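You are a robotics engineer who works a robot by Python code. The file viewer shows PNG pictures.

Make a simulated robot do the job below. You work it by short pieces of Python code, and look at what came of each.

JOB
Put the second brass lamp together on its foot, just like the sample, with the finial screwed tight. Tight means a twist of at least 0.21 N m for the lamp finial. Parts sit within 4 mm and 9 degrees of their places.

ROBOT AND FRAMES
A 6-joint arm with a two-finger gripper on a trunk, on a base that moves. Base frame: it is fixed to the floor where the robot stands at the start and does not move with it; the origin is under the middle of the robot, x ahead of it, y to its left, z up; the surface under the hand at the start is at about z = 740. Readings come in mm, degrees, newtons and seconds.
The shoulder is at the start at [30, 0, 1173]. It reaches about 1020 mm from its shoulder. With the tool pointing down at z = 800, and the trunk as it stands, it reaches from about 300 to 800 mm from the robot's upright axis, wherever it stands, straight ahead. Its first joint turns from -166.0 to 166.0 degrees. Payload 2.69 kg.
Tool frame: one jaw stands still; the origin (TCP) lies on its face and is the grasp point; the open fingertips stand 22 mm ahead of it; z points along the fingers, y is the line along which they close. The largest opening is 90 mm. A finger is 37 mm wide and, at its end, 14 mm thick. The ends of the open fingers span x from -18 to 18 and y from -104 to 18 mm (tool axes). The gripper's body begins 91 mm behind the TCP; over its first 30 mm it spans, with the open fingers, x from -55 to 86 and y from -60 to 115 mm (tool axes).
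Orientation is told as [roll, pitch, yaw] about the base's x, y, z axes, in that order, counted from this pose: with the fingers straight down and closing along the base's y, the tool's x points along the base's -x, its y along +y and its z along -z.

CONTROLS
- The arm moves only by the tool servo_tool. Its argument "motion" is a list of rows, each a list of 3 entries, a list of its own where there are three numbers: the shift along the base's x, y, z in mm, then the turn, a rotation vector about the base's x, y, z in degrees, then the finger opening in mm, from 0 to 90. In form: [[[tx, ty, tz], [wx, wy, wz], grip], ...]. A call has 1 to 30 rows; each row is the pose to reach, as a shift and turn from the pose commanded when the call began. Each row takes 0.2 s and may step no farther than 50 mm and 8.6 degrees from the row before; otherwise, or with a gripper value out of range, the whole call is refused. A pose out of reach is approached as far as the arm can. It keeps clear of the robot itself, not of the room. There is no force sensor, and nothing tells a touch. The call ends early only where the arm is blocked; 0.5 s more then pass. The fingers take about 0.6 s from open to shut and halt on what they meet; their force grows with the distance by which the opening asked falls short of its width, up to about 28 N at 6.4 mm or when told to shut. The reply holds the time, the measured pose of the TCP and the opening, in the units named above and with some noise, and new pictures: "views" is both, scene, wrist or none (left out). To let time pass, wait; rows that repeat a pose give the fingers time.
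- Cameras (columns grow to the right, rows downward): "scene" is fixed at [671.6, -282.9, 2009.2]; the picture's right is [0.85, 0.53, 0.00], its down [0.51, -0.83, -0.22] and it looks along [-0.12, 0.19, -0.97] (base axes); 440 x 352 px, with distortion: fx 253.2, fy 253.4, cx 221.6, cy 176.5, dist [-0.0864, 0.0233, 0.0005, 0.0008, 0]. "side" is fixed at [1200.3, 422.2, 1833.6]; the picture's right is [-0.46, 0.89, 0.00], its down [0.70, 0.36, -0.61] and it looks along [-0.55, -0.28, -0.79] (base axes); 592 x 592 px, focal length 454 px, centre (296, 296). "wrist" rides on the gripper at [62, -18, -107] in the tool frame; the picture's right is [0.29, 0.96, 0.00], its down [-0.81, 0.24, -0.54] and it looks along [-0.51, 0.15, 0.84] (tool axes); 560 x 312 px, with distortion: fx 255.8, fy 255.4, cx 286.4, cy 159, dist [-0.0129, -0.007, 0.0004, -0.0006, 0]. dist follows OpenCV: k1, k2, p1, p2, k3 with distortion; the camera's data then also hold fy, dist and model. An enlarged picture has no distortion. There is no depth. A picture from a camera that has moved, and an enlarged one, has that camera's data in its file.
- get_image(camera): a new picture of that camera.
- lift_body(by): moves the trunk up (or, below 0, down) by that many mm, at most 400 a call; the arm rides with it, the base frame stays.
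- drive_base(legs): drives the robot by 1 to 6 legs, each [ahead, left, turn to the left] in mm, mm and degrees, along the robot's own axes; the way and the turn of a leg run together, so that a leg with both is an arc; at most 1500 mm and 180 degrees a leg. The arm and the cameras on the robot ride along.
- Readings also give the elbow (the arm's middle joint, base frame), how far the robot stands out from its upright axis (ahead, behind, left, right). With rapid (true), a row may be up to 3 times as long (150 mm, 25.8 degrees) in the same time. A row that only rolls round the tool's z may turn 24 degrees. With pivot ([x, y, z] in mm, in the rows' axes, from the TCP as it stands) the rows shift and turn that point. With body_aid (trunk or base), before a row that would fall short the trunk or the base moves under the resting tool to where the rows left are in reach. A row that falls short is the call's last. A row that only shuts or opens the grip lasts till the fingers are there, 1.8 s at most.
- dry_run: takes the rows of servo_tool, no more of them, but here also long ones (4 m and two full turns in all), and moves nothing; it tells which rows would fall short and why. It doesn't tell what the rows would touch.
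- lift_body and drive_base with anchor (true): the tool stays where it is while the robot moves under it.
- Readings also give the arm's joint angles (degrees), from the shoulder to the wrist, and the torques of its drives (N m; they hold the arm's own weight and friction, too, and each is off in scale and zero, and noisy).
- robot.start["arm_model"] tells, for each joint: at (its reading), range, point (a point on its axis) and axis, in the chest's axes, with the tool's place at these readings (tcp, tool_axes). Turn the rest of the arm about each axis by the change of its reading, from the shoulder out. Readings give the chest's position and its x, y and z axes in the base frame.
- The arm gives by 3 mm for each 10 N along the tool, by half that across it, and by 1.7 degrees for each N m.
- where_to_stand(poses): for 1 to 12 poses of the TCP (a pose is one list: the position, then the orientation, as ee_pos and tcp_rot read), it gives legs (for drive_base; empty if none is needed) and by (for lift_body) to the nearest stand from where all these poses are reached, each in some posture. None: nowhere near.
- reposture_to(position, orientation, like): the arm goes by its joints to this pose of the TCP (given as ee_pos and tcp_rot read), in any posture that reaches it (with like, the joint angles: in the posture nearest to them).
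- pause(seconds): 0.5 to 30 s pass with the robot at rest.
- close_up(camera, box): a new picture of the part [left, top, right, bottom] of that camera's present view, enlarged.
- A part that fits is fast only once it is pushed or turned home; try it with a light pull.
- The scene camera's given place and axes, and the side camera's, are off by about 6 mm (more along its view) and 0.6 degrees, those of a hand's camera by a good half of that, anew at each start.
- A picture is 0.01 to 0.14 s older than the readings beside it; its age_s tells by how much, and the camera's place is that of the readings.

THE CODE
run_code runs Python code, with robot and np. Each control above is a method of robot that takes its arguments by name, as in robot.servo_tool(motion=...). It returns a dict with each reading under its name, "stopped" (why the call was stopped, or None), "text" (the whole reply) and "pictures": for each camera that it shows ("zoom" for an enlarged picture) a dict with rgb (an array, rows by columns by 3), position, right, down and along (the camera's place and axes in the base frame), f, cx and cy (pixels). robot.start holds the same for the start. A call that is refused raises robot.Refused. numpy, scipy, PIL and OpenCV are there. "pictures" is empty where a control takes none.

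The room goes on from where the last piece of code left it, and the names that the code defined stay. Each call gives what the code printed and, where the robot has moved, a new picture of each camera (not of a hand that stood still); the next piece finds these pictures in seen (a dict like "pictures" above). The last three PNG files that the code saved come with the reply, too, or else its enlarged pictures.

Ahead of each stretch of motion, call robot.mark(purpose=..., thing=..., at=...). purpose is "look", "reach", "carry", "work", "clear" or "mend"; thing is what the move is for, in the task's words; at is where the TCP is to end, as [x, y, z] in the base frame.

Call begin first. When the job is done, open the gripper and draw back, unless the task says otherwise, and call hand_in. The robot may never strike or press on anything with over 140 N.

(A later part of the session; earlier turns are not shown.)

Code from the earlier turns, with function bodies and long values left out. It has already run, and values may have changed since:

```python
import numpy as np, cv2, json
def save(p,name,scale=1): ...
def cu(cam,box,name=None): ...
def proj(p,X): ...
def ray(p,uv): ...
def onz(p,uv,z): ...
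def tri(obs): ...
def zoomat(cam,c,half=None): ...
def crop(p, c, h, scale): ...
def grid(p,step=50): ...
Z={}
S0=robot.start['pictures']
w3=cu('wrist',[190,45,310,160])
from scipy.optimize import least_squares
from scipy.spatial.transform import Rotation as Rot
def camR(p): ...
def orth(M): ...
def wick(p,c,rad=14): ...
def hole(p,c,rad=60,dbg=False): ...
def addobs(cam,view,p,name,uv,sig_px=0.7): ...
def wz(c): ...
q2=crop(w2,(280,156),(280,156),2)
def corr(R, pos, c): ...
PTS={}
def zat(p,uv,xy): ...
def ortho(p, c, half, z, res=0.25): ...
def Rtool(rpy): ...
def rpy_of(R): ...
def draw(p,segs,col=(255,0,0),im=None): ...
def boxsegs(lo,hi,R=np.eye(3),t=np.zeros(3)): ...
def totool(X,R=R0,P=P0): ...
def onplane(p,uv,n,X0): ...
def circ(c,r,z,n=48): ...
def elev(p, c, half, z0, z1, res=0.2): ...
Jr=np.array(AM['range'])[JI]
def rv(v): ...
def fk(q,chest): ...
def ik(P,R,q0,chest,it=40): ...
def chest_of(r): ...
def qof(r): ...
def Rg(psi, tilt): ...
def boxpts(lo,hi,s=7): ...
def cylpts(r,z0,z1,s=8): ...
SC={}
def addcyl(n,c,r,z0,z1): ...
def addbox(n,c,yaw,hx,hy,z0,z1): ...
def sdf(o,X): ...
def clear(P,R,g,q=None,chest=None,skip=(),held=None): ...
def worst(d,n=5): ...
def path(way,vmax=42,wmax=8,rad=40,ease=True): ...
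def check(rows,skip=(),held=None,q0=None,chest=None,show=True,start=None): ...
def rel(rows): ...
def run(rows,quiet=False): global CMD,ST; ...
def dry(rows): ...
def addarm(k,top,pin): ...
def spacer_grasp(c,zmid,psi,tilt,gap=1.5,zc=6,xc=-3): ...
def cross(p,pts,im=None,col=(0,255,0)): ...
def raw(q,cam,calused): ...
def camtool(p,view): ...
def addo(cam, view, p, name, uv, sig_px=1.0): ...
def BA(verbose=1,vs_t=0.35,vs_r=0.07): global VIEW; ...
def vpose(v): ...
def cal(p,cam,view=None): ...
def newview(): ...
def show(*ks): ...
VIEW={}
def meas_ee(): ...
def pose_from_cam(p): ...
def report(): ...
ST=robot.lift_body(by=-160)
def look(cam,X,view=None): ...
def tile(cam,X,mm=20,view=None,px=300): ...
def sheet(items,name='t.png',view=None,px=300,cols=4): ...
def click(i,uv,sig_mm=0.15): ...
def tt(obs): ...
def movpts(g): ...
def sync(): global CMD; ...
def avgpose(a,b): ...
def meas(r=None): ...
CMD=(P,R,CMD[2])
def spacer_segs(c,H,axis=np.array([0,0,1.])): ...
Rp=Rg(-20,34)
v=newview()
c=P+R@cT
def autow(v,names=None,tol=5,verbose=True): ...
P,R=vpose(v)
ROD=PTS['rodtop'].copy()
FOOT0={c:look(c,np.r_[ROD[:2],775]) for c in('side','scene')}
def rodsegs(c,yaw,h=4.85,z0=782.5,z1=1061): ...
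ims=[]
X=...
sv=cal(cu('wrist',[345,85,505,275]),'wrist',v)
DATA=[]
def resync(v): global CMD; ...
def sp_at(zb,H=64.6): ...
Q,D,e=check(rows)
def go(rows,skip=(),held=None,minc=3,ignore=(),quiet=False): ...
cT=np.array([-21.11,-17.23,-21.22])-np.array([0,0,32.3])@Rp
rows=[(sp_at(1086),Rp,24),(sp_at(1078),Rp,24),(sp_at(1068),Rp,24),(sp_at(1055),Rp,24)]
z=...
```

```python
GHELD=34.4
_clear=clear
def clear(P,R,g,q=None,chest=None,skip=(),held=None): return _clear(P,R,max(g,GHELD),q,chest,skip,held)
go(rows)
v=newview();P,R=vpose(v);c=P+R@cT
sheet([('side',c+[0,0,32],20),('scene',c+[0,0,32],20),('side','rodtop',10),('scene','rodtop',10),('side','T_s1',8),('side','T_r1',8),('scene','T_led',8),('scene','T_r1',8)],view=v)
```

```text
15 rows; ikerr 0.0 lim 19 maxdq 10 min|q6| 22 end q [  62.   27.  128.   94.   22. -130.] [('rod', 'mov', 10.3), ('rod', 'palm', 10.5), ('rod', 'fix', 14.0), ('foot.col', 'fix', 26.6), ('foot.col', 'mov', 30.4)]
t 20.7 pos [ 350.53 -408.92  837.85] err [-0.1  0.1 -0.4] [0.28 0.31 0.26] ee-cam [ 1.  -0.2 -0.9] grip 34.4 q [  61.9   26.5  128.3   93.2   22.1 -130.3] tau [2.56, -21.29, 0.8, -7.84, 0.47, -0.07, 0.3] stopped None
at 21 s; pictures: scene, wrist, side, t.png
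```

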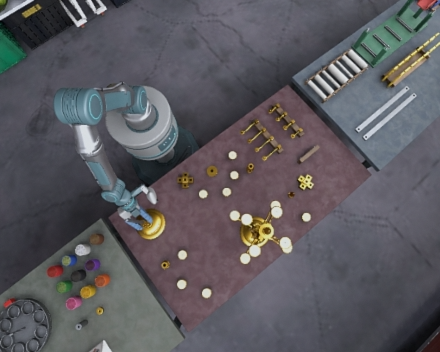

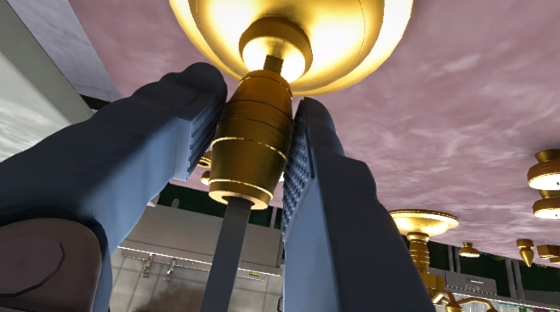

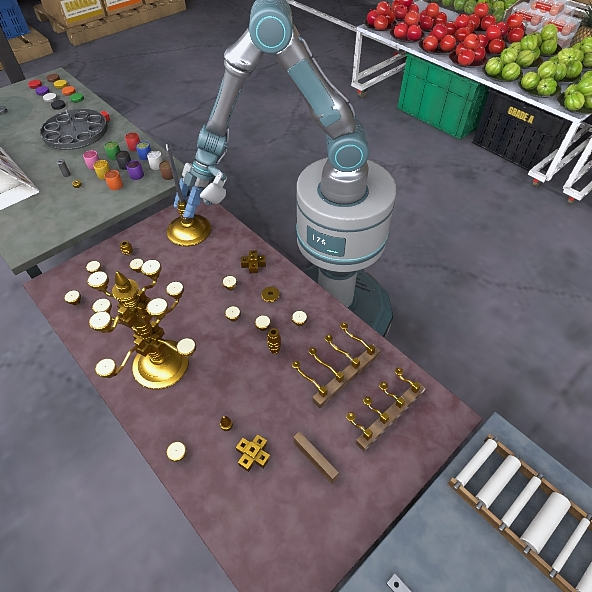

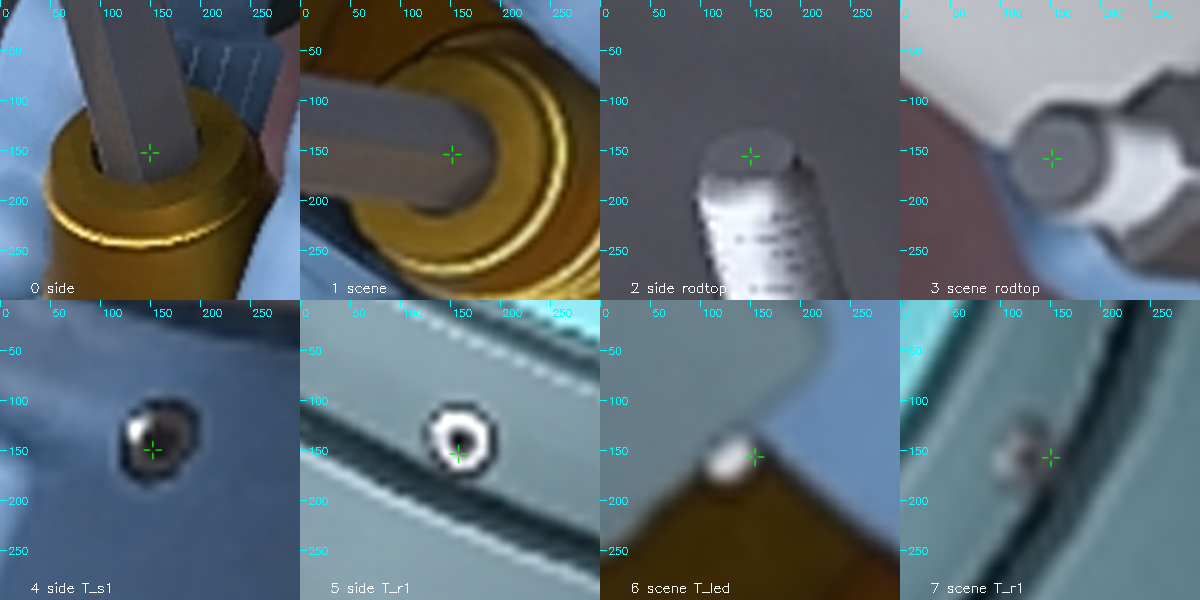

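```python
for i,uv in {4:(158,141),5:(161,140),6:(129,158),7:(126,154)}.items(): click(i,uv,0.15 if i<6 else 0.25)
autow(v)
for nm,a in (('h1a',(115,186)),('h1b',(286,177)),('h1c',(201,245))): addo('side',None,Z['sidec','hub1'],nm,a,1.2)
for nm,a in (('h1a',(114,276)),('h1b',(121,89)),('h1c',(212,181))): addo('scene',None,Z['scenec','hub1'],nm,a,1.5)
for nm,a in (('h1a',(361,193)),('h1b',(514,163)),('h1c',(437,236))): print(nm,hole(q2,a,25));
for nm,a in (('h1a',(361,193)),('h1b',(514,163)),('h1c',(437,236))): addo('wrist',0,q2,nm,a,1.2)
BA(1);show('hub1','h1a','h1b','h1c')
for nm in('h1a','h1b','h1c'): d=PTS[nm]-PTS['hub1'];print(nm,d,np.hypot(*d[:2]).round(1),np.degrees(np.arctan2(d[1],d[0])).round(1))
P,R=vpose(v);print('true-cmd',P-CMD[0],np.degrees(Rot.from_matrix(R@CMD[1].T).as_rotvec()),'spacer mid',P+R@cT-ROD)
def hub_grasp(c,zb,psi,tilt,gap=1.0,hc=0.7,clr=2.0):
    R=Rg(psi,tilt);E=rv([0,0,np.radians(psi)]);t=np.radians(tilt)
    tip=np.array([-(14+clr+18.5*np.cos(t)),14+gap,hc+18.5*np.sin(t)])
    return np.r_[c[:2],zb]+E@tip-22*R[:,2],R
GHELD=27
for tilt in(11,13,15):
    for psi in(-20,-110):
        Pq,Rq=hub_grasp(ROD,848.5,psi,tilt,0);q,e=ik(Pq,Rq,[55,10,115,20 if psi==-20 else -20,30,-50 if psi==-20 else 60],chest_of(ST))
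        print(tilt,psi,q.round(0),worst(clear(Pq,Rq,27,q,chest_of(ST))))
```

```text
[]
h1a [360.79 193.04]
h1b [513.72 163.06]
h1c [435.98 236.53]
side [ 0.17 -0.17  0.15] [ 4.3 -1.2  8.3] sd [0.05 0.05 0.05] [1.8 1.5 2.2]
scene [-0.05  0.14  0.3 ] [ 5.9  4.8 -7. ] sd [0.05 0.06 0.05] [2.  2.  1.6]
wrist [-0.19 -0.02 -0.06] [-1.8  3.2  2.6] sd [0.07 0.06 0.06] [1.9 1.8 1.3]
rms 0.26
view 0 [-0.02 -0.01  0.01] [ 0.12  0.41 -0.43]
view 1 [-0.03  0.03 -0.04] [0.25 0.19 0.24]
view 2 [-0.02  0.06 -0.01] [ 0.37 -0.13  0.14]
view 3 [ 0.01 -0.04  0.05] [-0.49  0.02  0.11]
view 5 [ 0.06 -0.03  0.01] [ 0.22 -0.2  -0.13]
view 6 [ 0.   -0.02 -0.  ] [-0.57 -0.3   0.06]
hub1 [ 383.7 -151.4  775.8] [1.3 2.1 1.8]
h1a [ 398.2 -175.5  763.7] [1.3 2.1 1.7]
h1b [ 369.2 -127.4  763.7] [1.3 2.1 1.7]
h1c [ 407.9 -136.8  764.2] [1.3 2.1 1.7]
h1a [ 14.55 -24.09 -12.04] 28.1 -58.9
h1b [-14.53  24.   -12.12] 28.1 121.2
h1c [ 24.18  14.57 -11.54] 28.2 31.1
true-cmd [-0.21 -0.26 -0.72] [0.29 0.3  0.18] spacer mid [  -0.17   -0.25 -243.9 ]
11 -20 [ 58.  22. 119.  13.  31. -49.] [('rod', 'palm', 5.0), ('rod', 'mov', 12.1), ('rod', 'wrist', 13.2), ('rod', 'fix', 13.6), ('rod', 'fore', 24.3)]
11 -110 [ 45.  27. 110. -16.  39.  77.] [('rod', 'wrist', -0.0), ('rod', 'palm', 9.3), ('rod', 'mov', 15.4), ('rod', 'fix', 17.2), ('rod', 'fore', 28.3)]
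13 -20 [ 58.  22. 120.  17.  29. -52.] [('rod', 'palm', 8.8), ('rod', 'mov', 12.3), ('rod', 'fix', 13.6), ('rod', 'wrist', 17.4), ('rod', 'fore', 32.1)]
13 -110 [ 44.  27. 111. -19.  39.  81.] [('rod', 'wrist', 6.9), ('rod', 'palm', 13.1), ('rod', 'mov', 15.7), ('rod', 'fix', 17.2), ('rod', 'fore', 36.2)]
15 -20 [ 59.  21. 121.  21.  27. -57.] [('rod', 'mov', 12.5), ('rod', 'palm', 12.7), ('rod', 'fix', 13.6), ('rod', 'wrist', 21.8), ('rod', 'fore', 39.8)]
15 -110 [ 43.  27. 111. -23.  38.  85.] [('rod', 'wrist', 14.3), ('rod', 'mov', 15.9), ('rod', 'palm', 17.0), ('rod', 'fix', 17.2), ('rod', 'fore', 44.0)]
at 21 s; pictures: 177_zoom.png, 178_zoom.png
```

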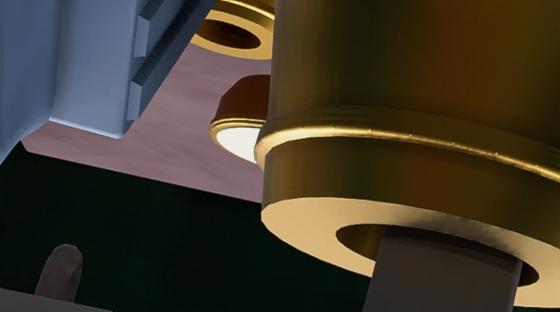

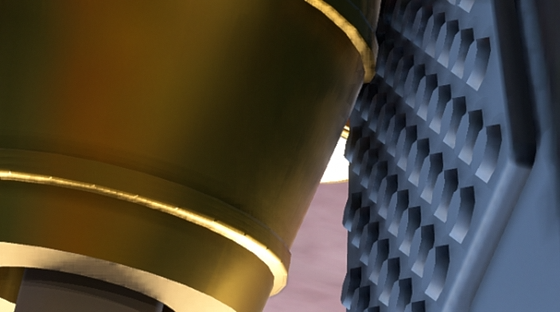

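```python
show('c1','c5','hub2','cap','spA','spB','rodtop')
resync(v);ROD=PTS['rodtop'].copy()
GHELD=34.4
P,R=CMD[:2]
zb=(P+R@cT)[2]-32.3
qq=cal(cu('wrist',[215,5,335,110]),'wrist',v);Qw=crop(qq,(280,156),(200,156),2.5)
save(grid(draw(Qw,[circ(ROD,18,785),circ(ROD,13,zb)]+rodsegs(ROD,-20,z0=785,z1=zb))),'w.png');print(zb)
```

```text
c1 [ 499.5 -165.1  772.2] [1.3 2.1 1.7]
c5 [994.5   1.5 772.2] [1.3 1.9 1.7]
hub2 [912.2 159.6 775.5] [1.3 2.  1.7]
cap [473.1 -38.6 753.8] [1.4 2.1 1.8]
spA [ 527.  -546.1  781.9] [1.2 2.  1.8]
spB [634.2  64.7 829.7] [1.3 2.  1.8]
rodtop [ 350.5 -426.9 1079. ] [1.2 2.1 1.6]
802.1952297086115
at 21 s; pictures: w.png
```

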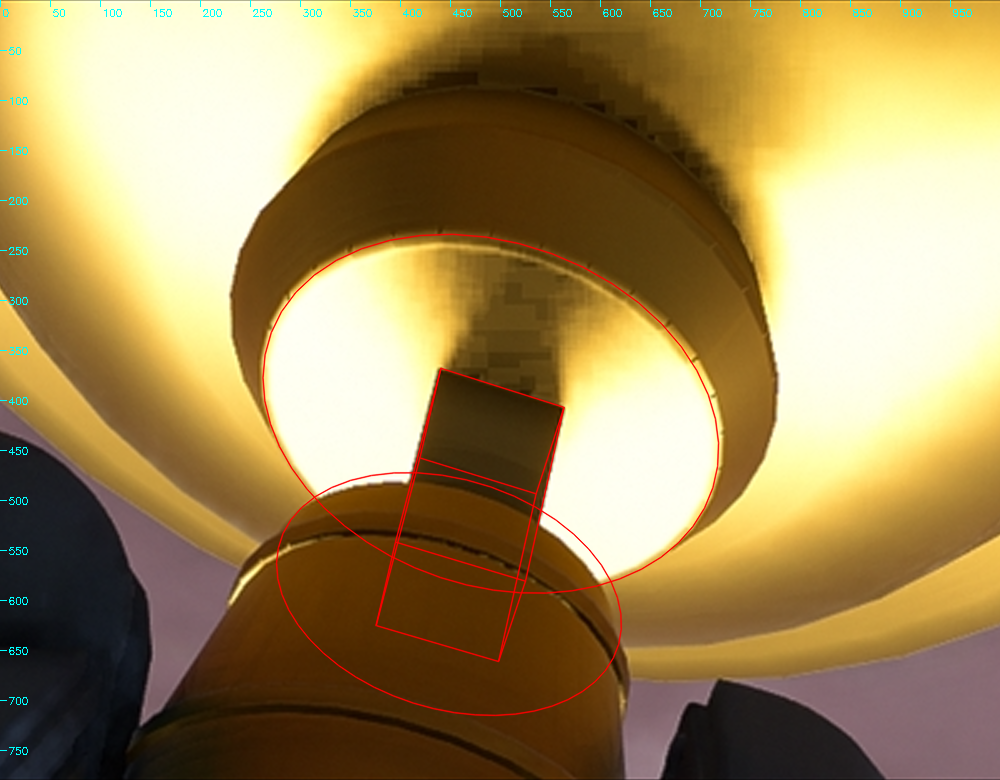

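```python
def zt(): return PTS['c5'][2]-32.5
ZT=zt();addbox('table',(680,-70),-20.7,345,620,600,ZT);addbox('rod',ROD,-20,5,5,782,1079)
P,R=CMD[:2];Pd=P-[0,0,18.4]
go([(P-[0,0,10],R,24),(P-[0,0,16],R,24),(Pd,R,24),(Pd,R,24)],quiet=True)
addcyl('stack.spC',ROD,18.5,785,850);GHELD=0
robot.mark(purpose='clear',thing='medium spacer',at=[float(x) for x in Pd-55*R[:,2]])
run([(Pd,R,48)],quiet=True)
H1yaw=31.1
Ph,Rh=hub_grasp(PTS['hub1'],ZT,H1yaw,13)
Ppre=Ph-45*Rh[:,2]+2*Rh[:,1]
Pb=Pd+3*R[:,1]
rows=path([CMD,(Pb-8*R[:,2],R,48),(Pb-62*R[:,2]+[-8,3,-8],R,48),(np.array([305,-260,880.]),Rg(10,17),45),(Ppre+[-4,-6,22],Rh,42),(Ppre,Rh,42)],rad=45)
Q,D,e=check(rows);print(Q.round(0));print(worst(clear(Ph,Rh,42,skip=['hub1'])))
```

```text
4 rows; ikerr 0.0 lim 19 maxdq 3 min|q6| 22 end q [  62.   29.  128.   98.   22. -136.] [('foot.col', 'fix', 7.5), ('rod', 'fix', 11.4), ('foot.col', 'mov', 11.9), ('rod', 'mov', 12.7), ('rod', 'palm', 12.9)]
12 rows; ikerr 0.0 lim 4 maxdq 12 min|q6| 18 end q [  37.   19.  143.   44.   18. -109.] [('stack.spC', 'fix', 1.0), ('stack.spC', 'mov', 9.9), ('hub1', 'fix', 13.6), ('rod', 'fix', 14.4), ('foot.col', 'fix', 17.9)]
[[  62.   29.  128.  100.   23. -137.]
 [  62.   28.  129.   96.   22. -134.]
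 [  64.   24.  131.   91.   23. -130.]
 [  65.   20.  133.   81.   23. -124.]
 [  63.   17.  135.   69.   23. -116.]
 [  60.   15.  136.   57.   24. -108.]
 [  57.   13.  137.   46.   26. -100.]
 [  54.   11.  138.   38.   27.  -96.]
 [  49.   11.  140.   35.   26.  -96.]
 [  44.   13.  141.   35.   24.  -99.]
 [  39.   14.  143.   36.   22. -102.]
 [  37.   17.  143.   39.   19. -106.]
 [  37.   19.  143.   44.   18. -109.]]
[('table', 'fix', 0.7), ('table', 'mov', 4.0), ('c1', 'mov', 87.3), ('table', 'cam', 95.6), ('table', 'palm', 109.6)]
at 22 s; pictures: scene, wrist, side
```

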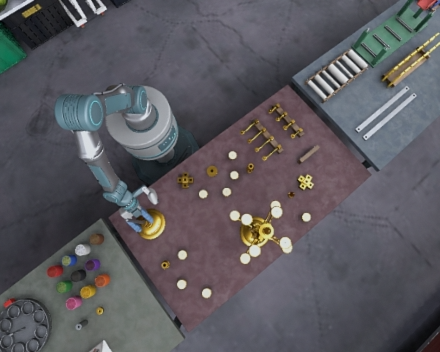

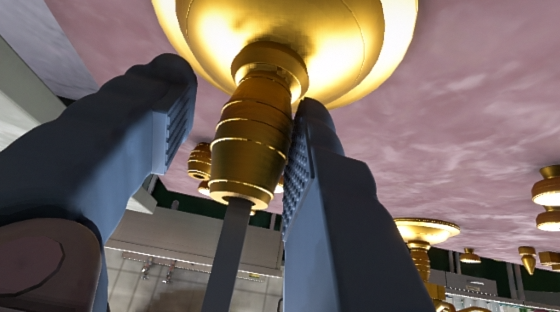

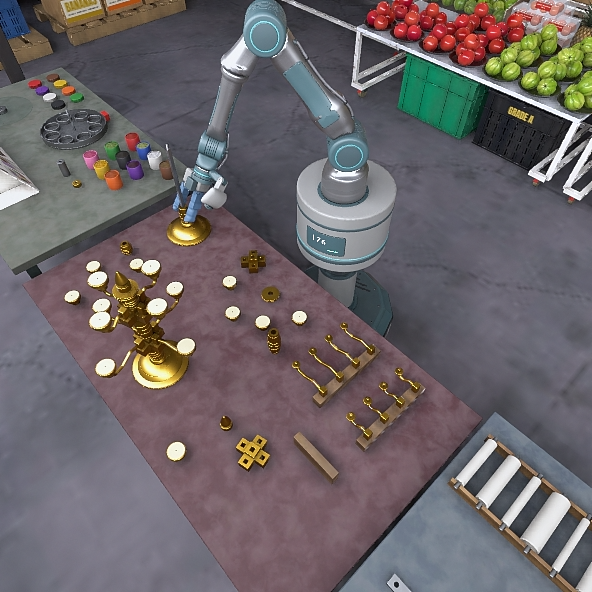

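```python
t=robot.dry_run(motion=rel(rows+[(Ph,Rh,42)]))['text'];print(t)
if 'every row is in reach' in t:
    robot.mark(purpose='reach',thing='lower hub',at=[float(x) for x in Ph])
    go(rows,ignore=[('stack.spC','fix')])
    v=newview();autow(v)
    sheet([('wrist','hub1',10),('wrist','h1a',10),('wrist','h1b',10),('wrist','h1c',10),('side','T_led',8),('side','T_r1',8),('scene','T_led',8),('scene','T_r1',8)],view=v)
```

```text
every row is in reach
12 rows; ikerr 0.0 lim 4 maxdq 12 min|q6| 18 end q [  37.   19.  143.   44.   18. -109.] [('stack.spC', 'fix', 1.0), ('stack.spC', 'mov', 9.9), ('hub1', 'fix', 13.6), ('rod', 'fix', 14.4), ('foot.col', 'fix', 17.9)]
t 25.0 pos [ 333.16 -163.74  809.99] err [ 0.3 -1.5  0.2] [-0.01 -0.33 -0.02] ee-cam [ 0.6  1.  -1.5] grip 42.2 q [  36.8   18.3  143.9   45.1   17.5 -111.1] tau [0.47, -14.14, 0.85, -4.66, -0.2, -0.08, 0.14] stopped None
[('c1', array([-1.4,  0.2])), ('c2', array([-1.6,  0.4])), ('c3', array([-1.2,  0.3]))]
at 25 s; pictures: scene, wrist, side, t.png
```

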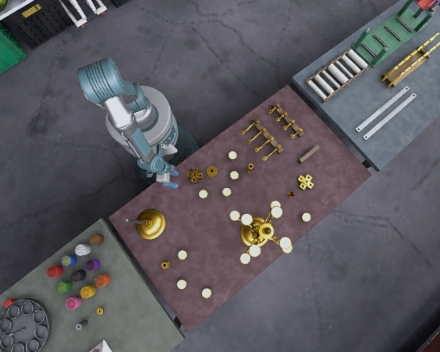

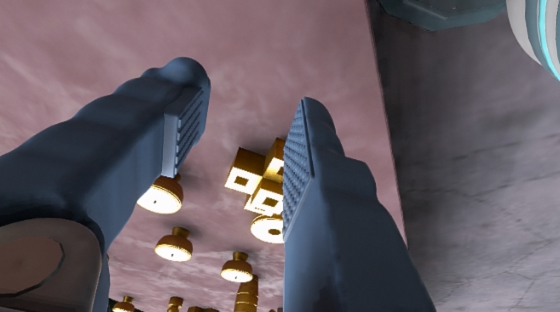

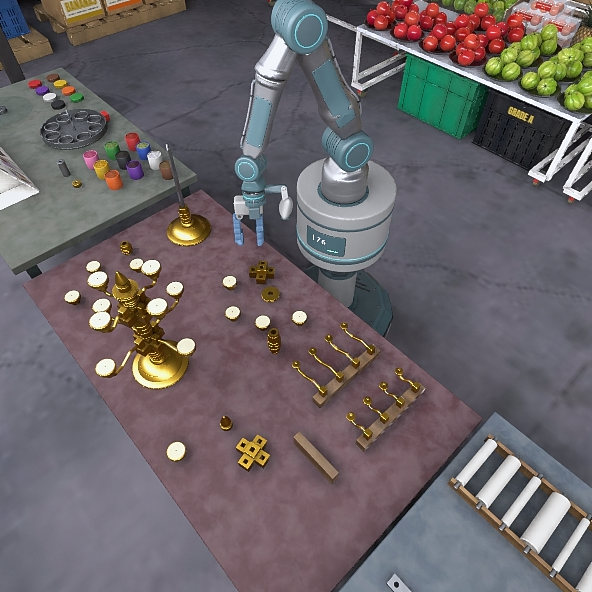

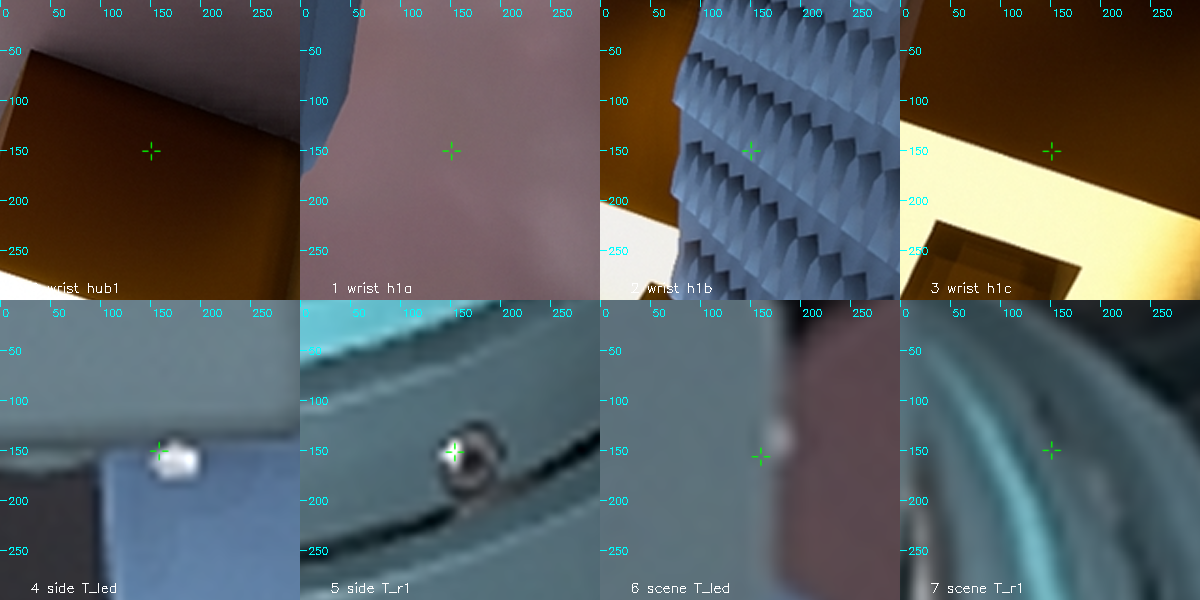

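```python
for i,uv in {4:(176,160),5:(171,160),6:(178,139)}.items(): click(i,uv,0.15 if i<6 else 0.3)
BA(0);print(VIEW[v][3:]);print(ST['text'])
Xh=onz(cal(S0['side'],'side'),(262,270),770)
qa=tile('side',Xh,60,px=600);qb=tile('scene',Xh,60,px=600)
save(np.hstack([grid(cross(qa,[PTS['cap'],PTS['hub1']])),grid(cross(qb,[PTS['cap'],PTS['hub1']]))]),'t.png')
qw=crop(cal(cu('wrist',[215,130,305,250]),'wrist',v),(280,156),(160,156),3);save(grid(cross(qw,[PTS['cap']])),'w.png')
```

```text
[-0.04  0.34 -0.03]
time_s: 25.0
ee_pos: [333.8, -162.7, 808.5]
tcp_rot: [-0.1, -13.4, 31.0]
gripper_width: 42.2
joint angles: [36.8, 18.3, 0.0, 143.9, 45.1, 17.5, -111.1]
joint torques: [0.47, -14.14, 0.85, -4.66, -0.2, -0.08, 0.14]
elbow: [163.0, -98.2, 1389.7]
joints allow a turn about the tool's z of: [280.0, -60.0]
trunk travel left (down, up): [-82.0, 458.0]
robot x, y, heading: [-1.1, -0.4, 0.2]
stands out: [381.0, 270.0, 270.0, 270.0]
chest position: [1.8, -1.3, 1012.9]
chest axes: [[1.0, 0.0, -0.0019], [0.0, 1.0, 0.0011], [0.0019, -0.0011, 1.0]]
at 25 s; pictures: t.png, w.png
```

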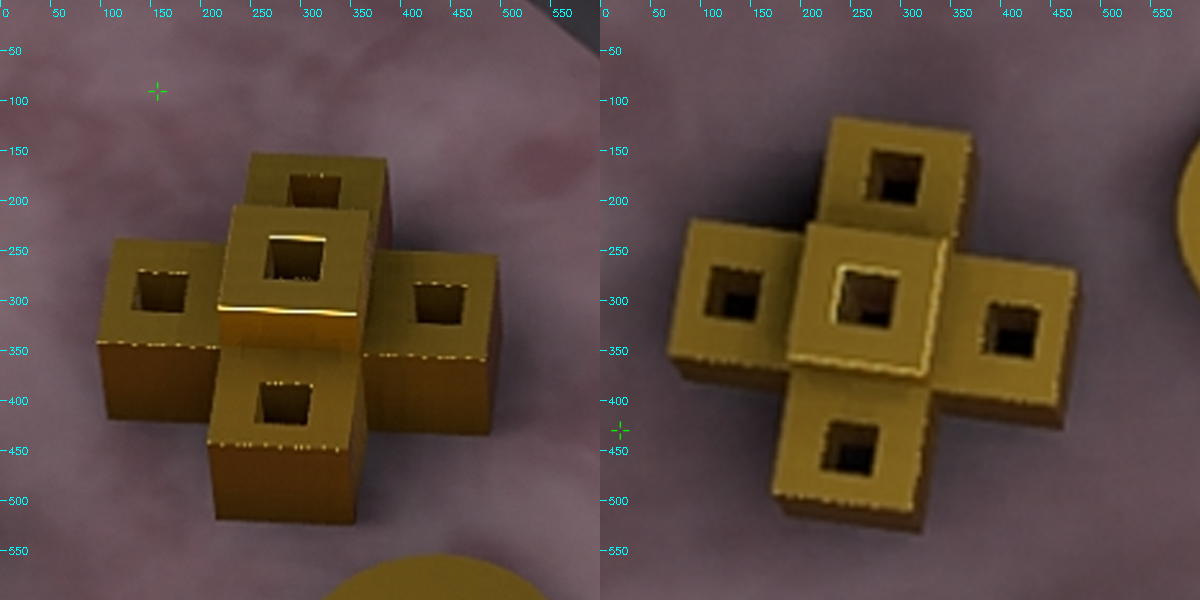

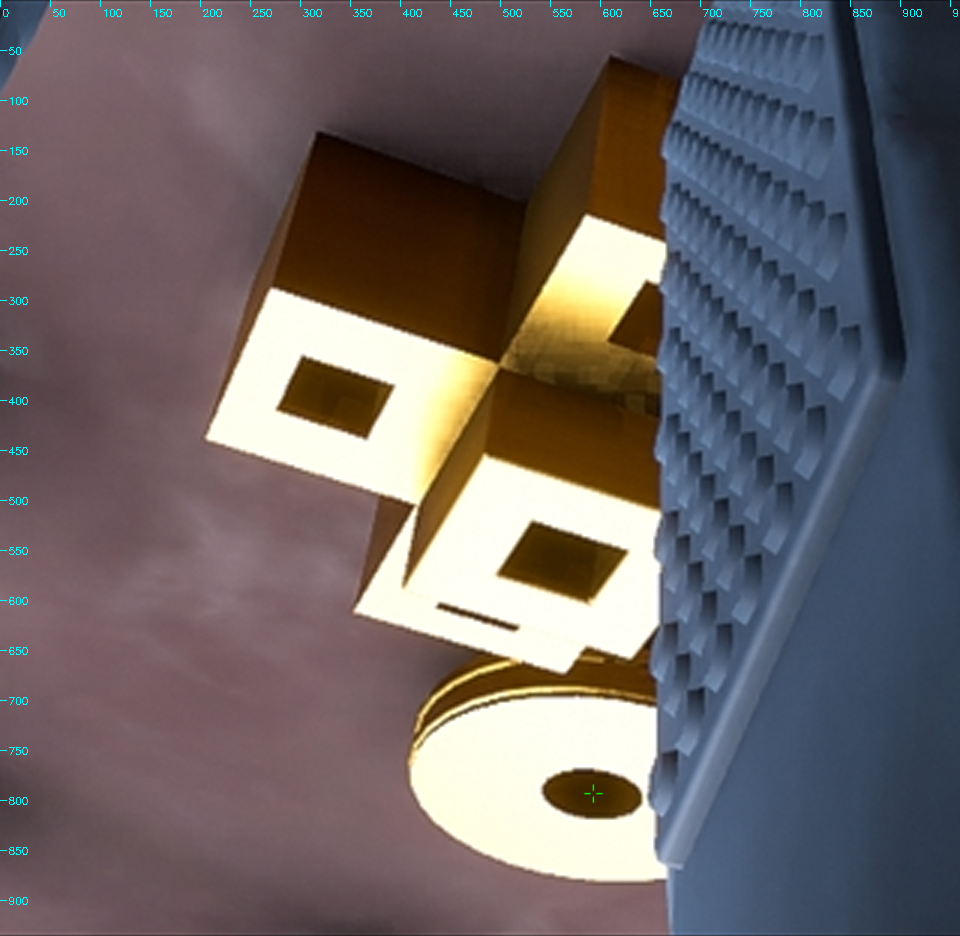

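```python
def fitpose(clicks,t0,R0_,dof='xyzw',verbose=True):
    # clicks: (picture, model point, uv); dof letters: x y z shift, u v w turns about base x y z
    idx=['xyzuvw'.index(c) for c in dof]
    def ps(x):
        d=np.zeros(6);d[idx]=x;return np.asarray(t0,float)+d[:3],rv(d[3:]/50)@R0_
    def f(x):
        t,Rm=ps(x);o=[]
        for p,m,uv in clicks:
            X=t+Rm@np.asarray(m,float);o.append((proj(p,X)[0]-uv)*np.dot(X-p['position'],p['along'])/p['f'])
        return np.ravel(o)
    s=least_squares(f,np.zeros(len(idx)));t,Rm=ps(s.x)
    if verbose: print('fit',t,Rot.from_matrix(Rm).as_euler('ZYX',degrees=True),'res',np.hypot(*f(s.x).reshape(-1,2).T).round(2))
    return t,Rm
def Rz(a): return rv([0,0,np.radians(a)])
HC=(0,0,36);HF=(28,0,24);HL=(0,28,24);HR=(0,-28,24);HN=(-28,0,24)
th,Rhub=fitpose([(qa,HC,(295,258)),(qb,HC,(265,298)),(qw,HC,(562,561)),(qa,HR,(161,291)),(qb,HR,(250,448)),(qw,HR,(335,397)),(qa,HL,(439,303)),(qb,HL,(295,177)),(qa,HF,(285,403)),(qb,HF,(410,330)),(qb,HN,(133,293))],[400,-110,ZT],Rz(25))
print('moved',th[:2]-PTS['hub1'][:2])
for uv,z in [((586,214),24),((272,288),24),((207,437),24),((499,364),24),((486,455),36),((610,57),0),((318,131),0)]: print(((onz(qw,uv,th[2]+z)-th)@Rhub).round(1))
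def yawof(Rm): return np.degrees(np.arctan2(Rm[1,0],Rm[0,0]))
addcyl('hub1',th,42,ZT,776)
resync(v)
Ph,Rh=hub_grasp(th,th[2],yawof(Rhub),13,gap=1.2)
Pp=Ph-14*Rh[:,2]+1.5*Rh[:,1]
rows=path([CMD,(Ph-42*Rh[:,2]+2*Rh[:,1]+[-3,-3,0],Rh,42),(Pp,Rh,42)],vmax=25,rad=15)
Q,D,e=check(rows,skip=['hub1']);print(Ph)
```

```text
fit [ 411.28 -103.93  740.07] [23.73  0.    0.  ] res [0.03 0.15 0.21 0.16 0.17 0.15 0.34 0.3  0.26 0.11 0.05]
moved [26.78 47.79]
[-38.8 -14.1  24. ]
[-13.8 -39.   24. ]
[ 13.9 -39.   24. ]
[-13.6 -14.1  24. ]
[-13.6 -13.7  36. ]
[-38.4 -13.9   0. ]
[-13.6 -39.    0. ]
6 rows; ikerr 0.0 lim 2 maxdq 9 min|q6| 10 end q [  24.   23.  145.   72.   10. -119.] [('table', 'fix', 14.7), ('table', 'mov', 18.0), ('c1', 'mov', 65.3), ('cap', 'fix', 72.6), ('cap', 'mov', 92.5)]
[ 369.49 -105.7   766.37]
at 25 s; pictures: none, as the robot has not moved
```

```python
e1=Rhub[:,0]
Pp=Ph-4*Rh[:,2]+1.8*Rh[:,1]-1.5*e1
rows=path([CMD,(Ph-40*Rh[:,2]+2*Rh[:,1]-2*e1,Rh,43),(Pp,Rh,43)],vmax=24,rad=12)
t=robot.dry_run(motion=rel(rows+[(Ph,Rh,42)]))['text'];print(t)
def hubsegs(t,Rm):
    s=boxsegs([-14,-14,24],[14,14,36],Rm,t)+boxsegs([-39,-14,0],[39,14,24],Rm,t)+boxsegs([-14,-39,0],[14,39,24],Rm,t)
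    for m in(HC,HF,HL,HR,HN):
        h=5.5 if m==HC else 5.2
        s.append((np.array([[-h,-h,0],[h,-h,0],[h,h,0],[-h,h,0],[-h,-h,0]])+m)@Rm.T+t)
    return s
if 'every row is in reach' in t:
    robot.mark(purpose='reach',thing='lower hub',at=[float(x) for x in Ph])
    go(rows,skip=['hub1'],minc=2)
    v=newview();autow(v)
    qw=crop(cal(cu('wrist',[170,70,350,220]),'wrist',v),(280,156),(200,156),2.8);save(grid(cross(qw,[PTS['cap']],draw(qw,hubsegs(th,Rhub)))),'w.png')
    sheet([('side',th+[0,0,30],55),('scene',th+[0,0,30],55),('side','T_led',8),('side','T_r1',8)],view=v)
```

```text
every row is in reach
7 rows; ikerr 0.0 lim 2 maxdq 11 min|q6| 10 end q [  24.   25.  144.   82.   10. -128.] [('table', 'fix', 5.0), ('table', 'mov', 8.4), ('c1', 'mov', 64.3), ('cap', 'fix', 71.2), ('cap', 'mov', 91.2)]
t 26.8 pos [ 365.82 -104.68  772.18] err [-0.7  0.3  1.9] [ 0.2  -0.05 -0.06] ee-cam [-1.4  0.2 -1.8] grip 42.2 q [  23.9   24.6  145.2   83.2    9.8 -130. ] tau [1.06, -16.83, 0.77, -3.08, -0.07, 0.25, 0.19] stopped None
[('c2', array([-0.1, -0.7])), ('c3', array([-0.1, -0.4]))]
at 27 s; pictures: scene, wrist, side, w.png, t.png
```

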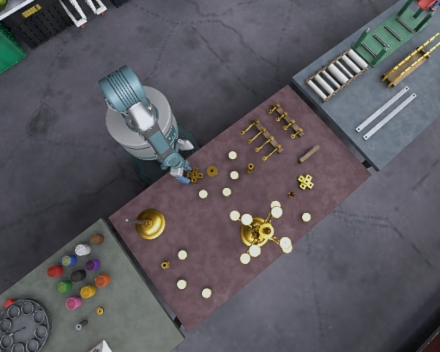

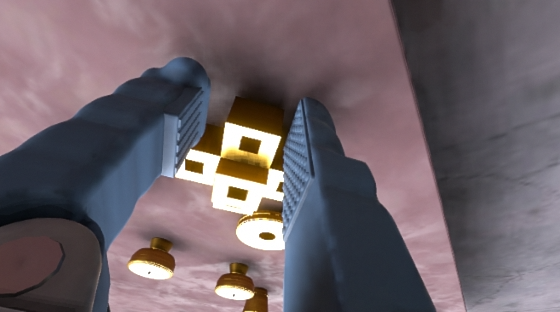

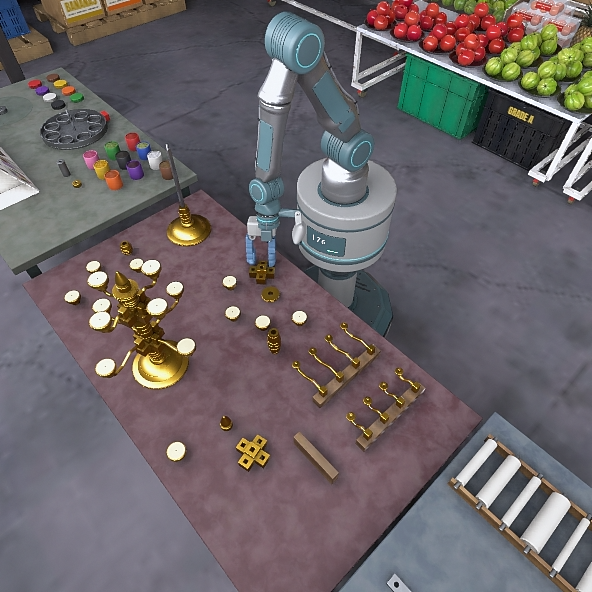

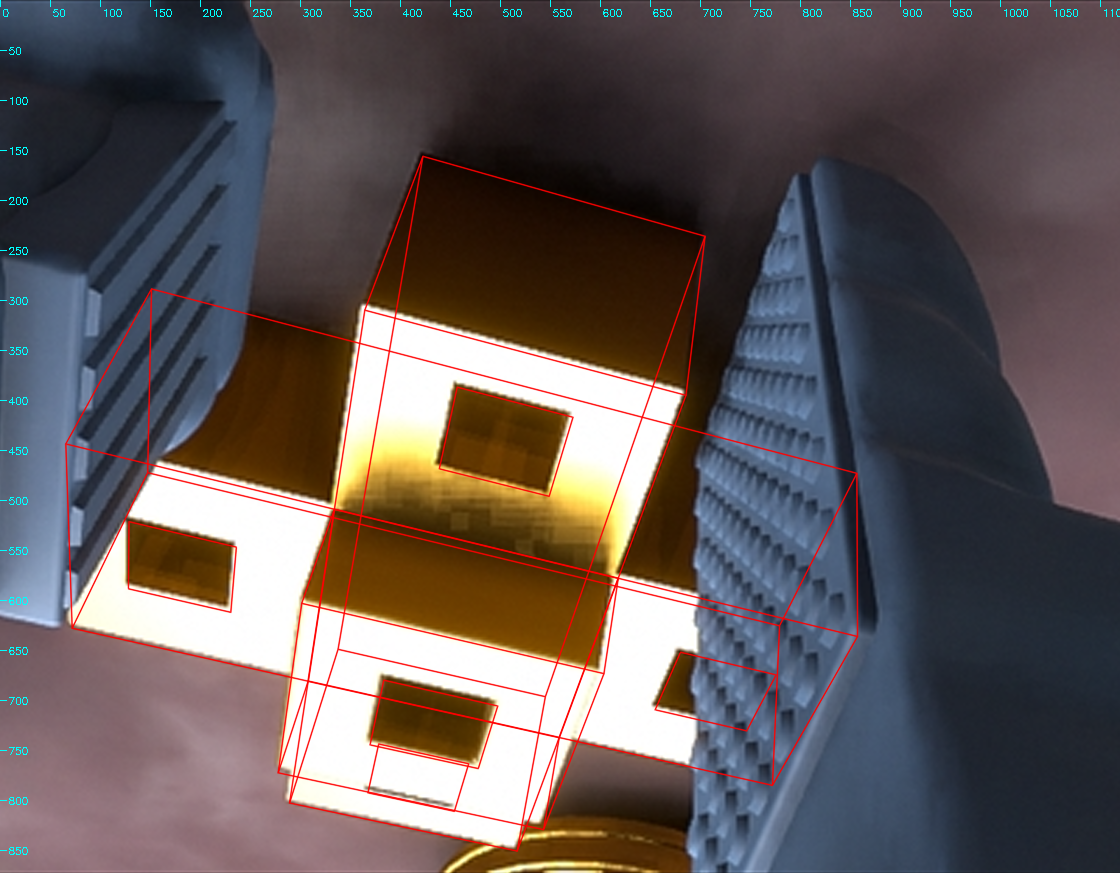

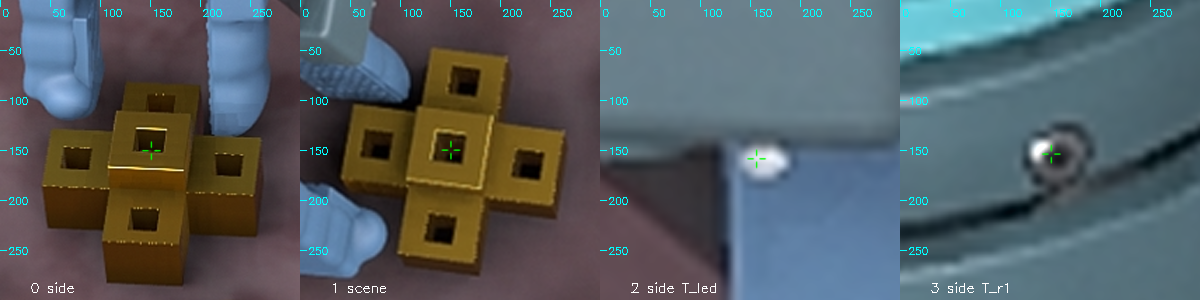

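```python
click(2,(164,161));click(3,(159,155))
addo('side',None,qa,'h1C',(295,258),1);addo('scene',None,qb,'h1C',(265,298),1);addo('wrist',v,qw,'h1C',(432,718),1.5)
addo('side',None,qa,'h1R',(161,291),1);addo('scene',None,qb,'h1R',(250,448),1);addo('wrist',v,qw,'h1R',(179,562),1.5)
BA(0);print(VIEW[v][3:],PTS['h1C']-th)
resync(v)
Ph,Rh=hub_grasp(PTS['h1C'],PTS['h1C'][2]-36,yawof(Rhub),13,gap=0.2,hc=0.4)
print(Ph-CMD[0])
go([(CMD[0]*0.4+Ph*0.6,Rh,39),(Ph,Rh,35),(Ph,Rh,28),(Ph,Rh,16)],skip=['hub1'],minc=-1)
GHELD=27
v=newview()
qw=crop(cal(cu('wrist',[170,70,350,220]),'wrist',v),(280,156),(200,156),2.8);save(grid(qw),'w.png')
sheet([('side',th+[-10,0,30],55),('scene',th+[-10,0,30],55)],view=v,px=600,cols=2)
```

```text
[0.17 0.29 0.25] [-0.05 -0.25 35.78]
[ 4.56 -2.57 -5.7 ]
4 rows; ikerr 0.0 lim 2 maxdq 1 min|q6| 10 end q [  24.   26.  144.   84.   10. -131.] [('table', 'fix', 0.6), ('table', 'mov', 3.4), ('c1', 'mov', 64.9), ('cap', 'fix', 69.0), ('cap', 'mov', 78.6)]
t 28.5 pos [ 369.49 -108.4   766.48] err [-0.3 -1.5  0.6] [ 0.31  0.03 -0.05] ee-cam [ 0.4  1.9 -0.6] grip 27.8 q [  24.2   25.9  144.3   84.     9.9 -131.1] tau [-0.28, -16.82, 0.59, -4.13, -0.17, 0.28, 0.22] stopped None
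at 29 s; pictures: scene, wrist, side, w.png, t.png
```

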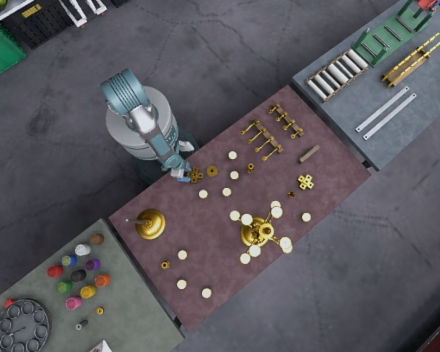

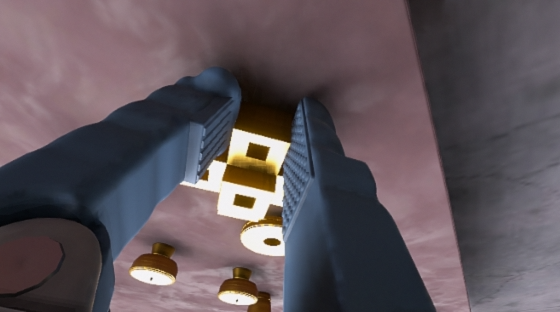

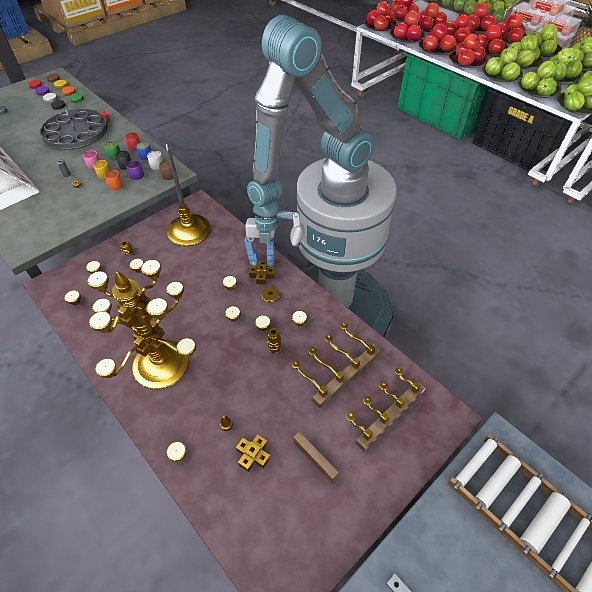

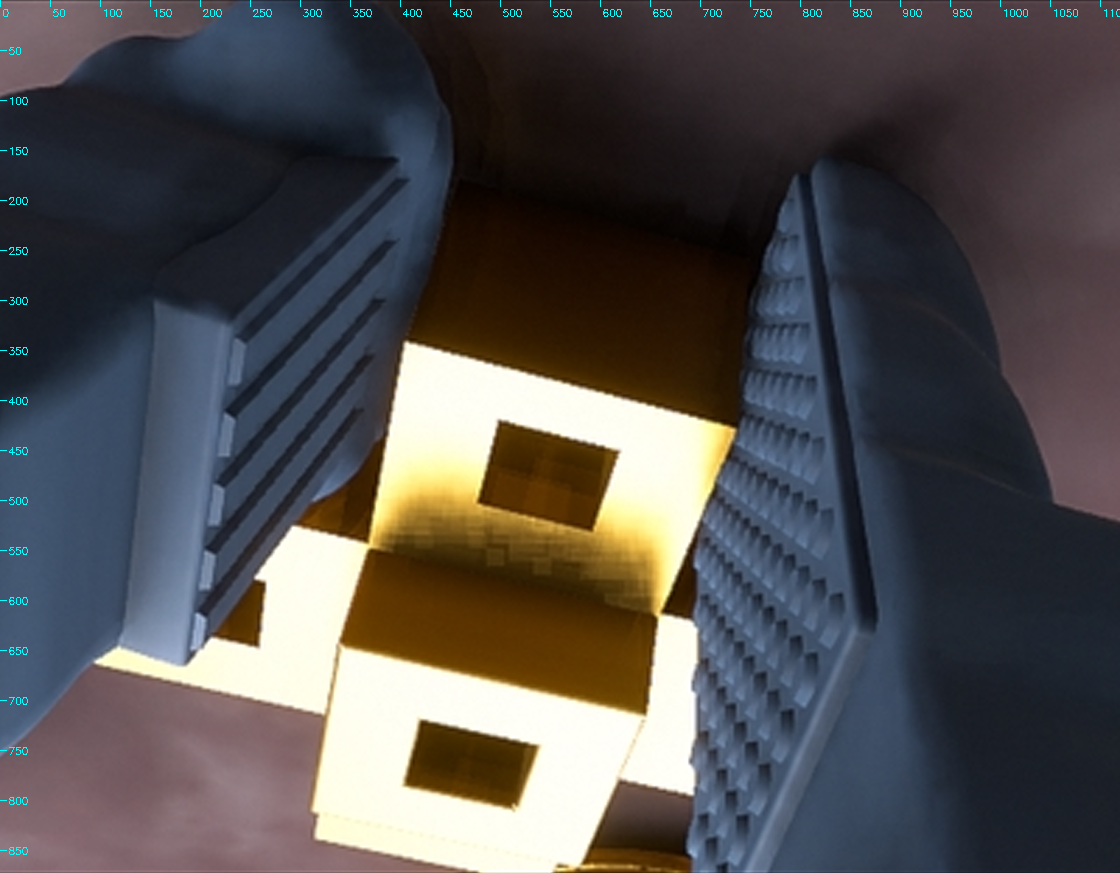

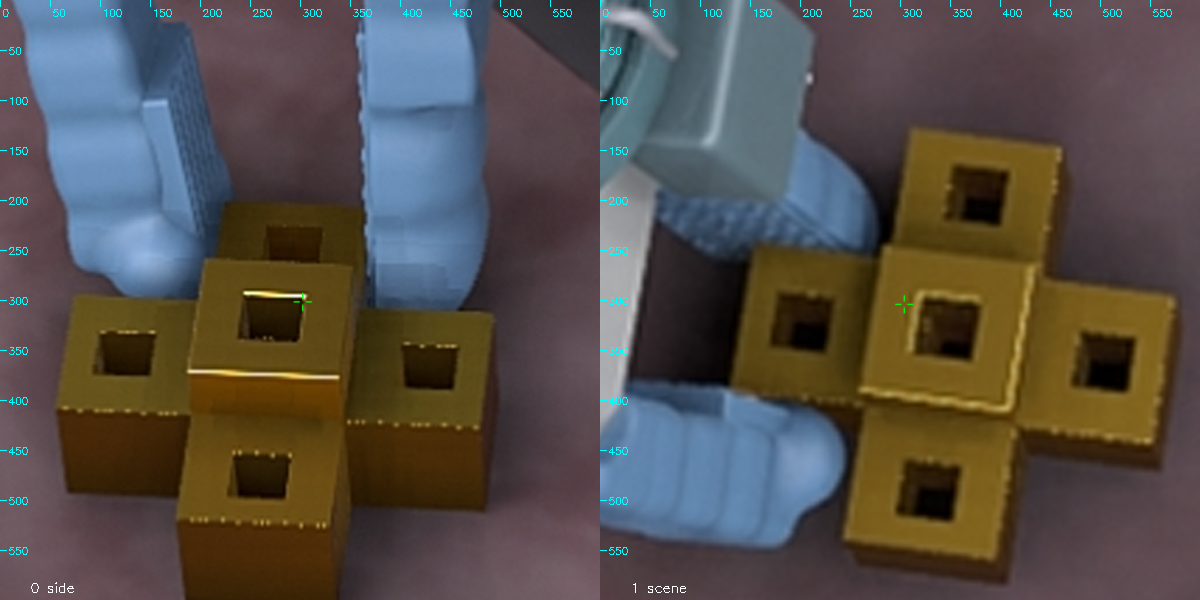

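```python
hubgrip_px=dict(img=qw)
ROD=PTS['rodtop'].copy()
tH=(np.r_[PTS['h1C'][:2],PTS['h1C'][2]-36]-Ph)@Rh+[0,0.3,0];RH=Rh.T@Rhub    # hub in the tool frame
heldhub=np.vstack([boxpts([-39,-14,0],[39,14,24]),boxpts([-14,-39,0],[14,39,24])])@RH.T+tH
def tool_for(t,Rm,tT,RT):
    Rt=Rm@RT.T;return np.asarray(t,float)-Rt@tT,Rt
RODYAW=-20.2
Pp,Rp=tool_for(np.r_[ROD[:2],ROD[2]+13],Rz(RODYAW),tH,RH)
SC.pop('hub1')
rows=path([CMD,(Ph+[6,-4,70],Rh,16),(np.array([375,-215,1060.]),Rg(5,13),16),(Pp+[0,60,22],Rg(-15,13),16),(Pp+[0,-1,0],Rp,16)],rad=70,vmax=38)
robot.mark(purpose='carry',thing='lower hub',at=[float(x) for x in tool_for(np.r_[ROD[:2],850],Rz(RODYAW),tH,RH)[0]])
go(rows,held=heldhub)
v=newview();autow(v);P,R=vpose(v);t=P+R@tH
qw=crop(cal(cu('wrist',[170,70,350,220]),'wrist',v),(280,156),(200,156),2.8);save(grid(cross(qw,[ROD],draw(qw,rodsegs(ROD,RODYAW,z0=1000,z1=1061.5)))),'w.png')
qa=tile('side',t+[0,0,10],55,px=640);qb=tile('scene',t+[0,0,25],55,px=640)
save(np.hstack([grid(cross(qa,[ROD]))[:640,:640],grid(qb)[:640,:640]]),'h.png')
sheet([('side','T_led',8),('side','T_r1',8),('scene','T_led',8),('scene','T_r1',8)],view=v)
```

```text
17 rows; ikerr 0.0 lim 3 maxdq 21 min|q6| 10 end q [ 58.   6. 100.   9.  64. -41.] [('table', 'held', 12.4), ('table', 'fix', 12.8), ('rod', 'held', 13.0), ('table', 'mov', 15.9), ('cap', 'held', 19.2)]
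t 32.4 pos [ 320.22 -398.14 1124.68] err [0.7 3.7 6.7] [ 0.46 -0.49  0.18] ee-cam [-1.4  1.  -1.4] grip 27.8 q [ 58.2   5.2  99.7   9.6  65.2 -41.4] tau [3.93, -11.16, 0.56, -12.22, -1.34, -2.64, 0.29] stopped None
[('c1', array([ 0.3, -1.3])), ('c2', array([ 0.5, -1.2])), ('c3', array([ 0.9, -1.1])), ('c6', array([ 0.3, -1.2])), ('c7', array([ 0.4, -1.1])), ('L1', array([ 0.2, -1. ])), ('L2', array([ 0.5, -1. ]))]
at 32 s; pictures: scene, wrist, side, w.png, h.png, t.png
```

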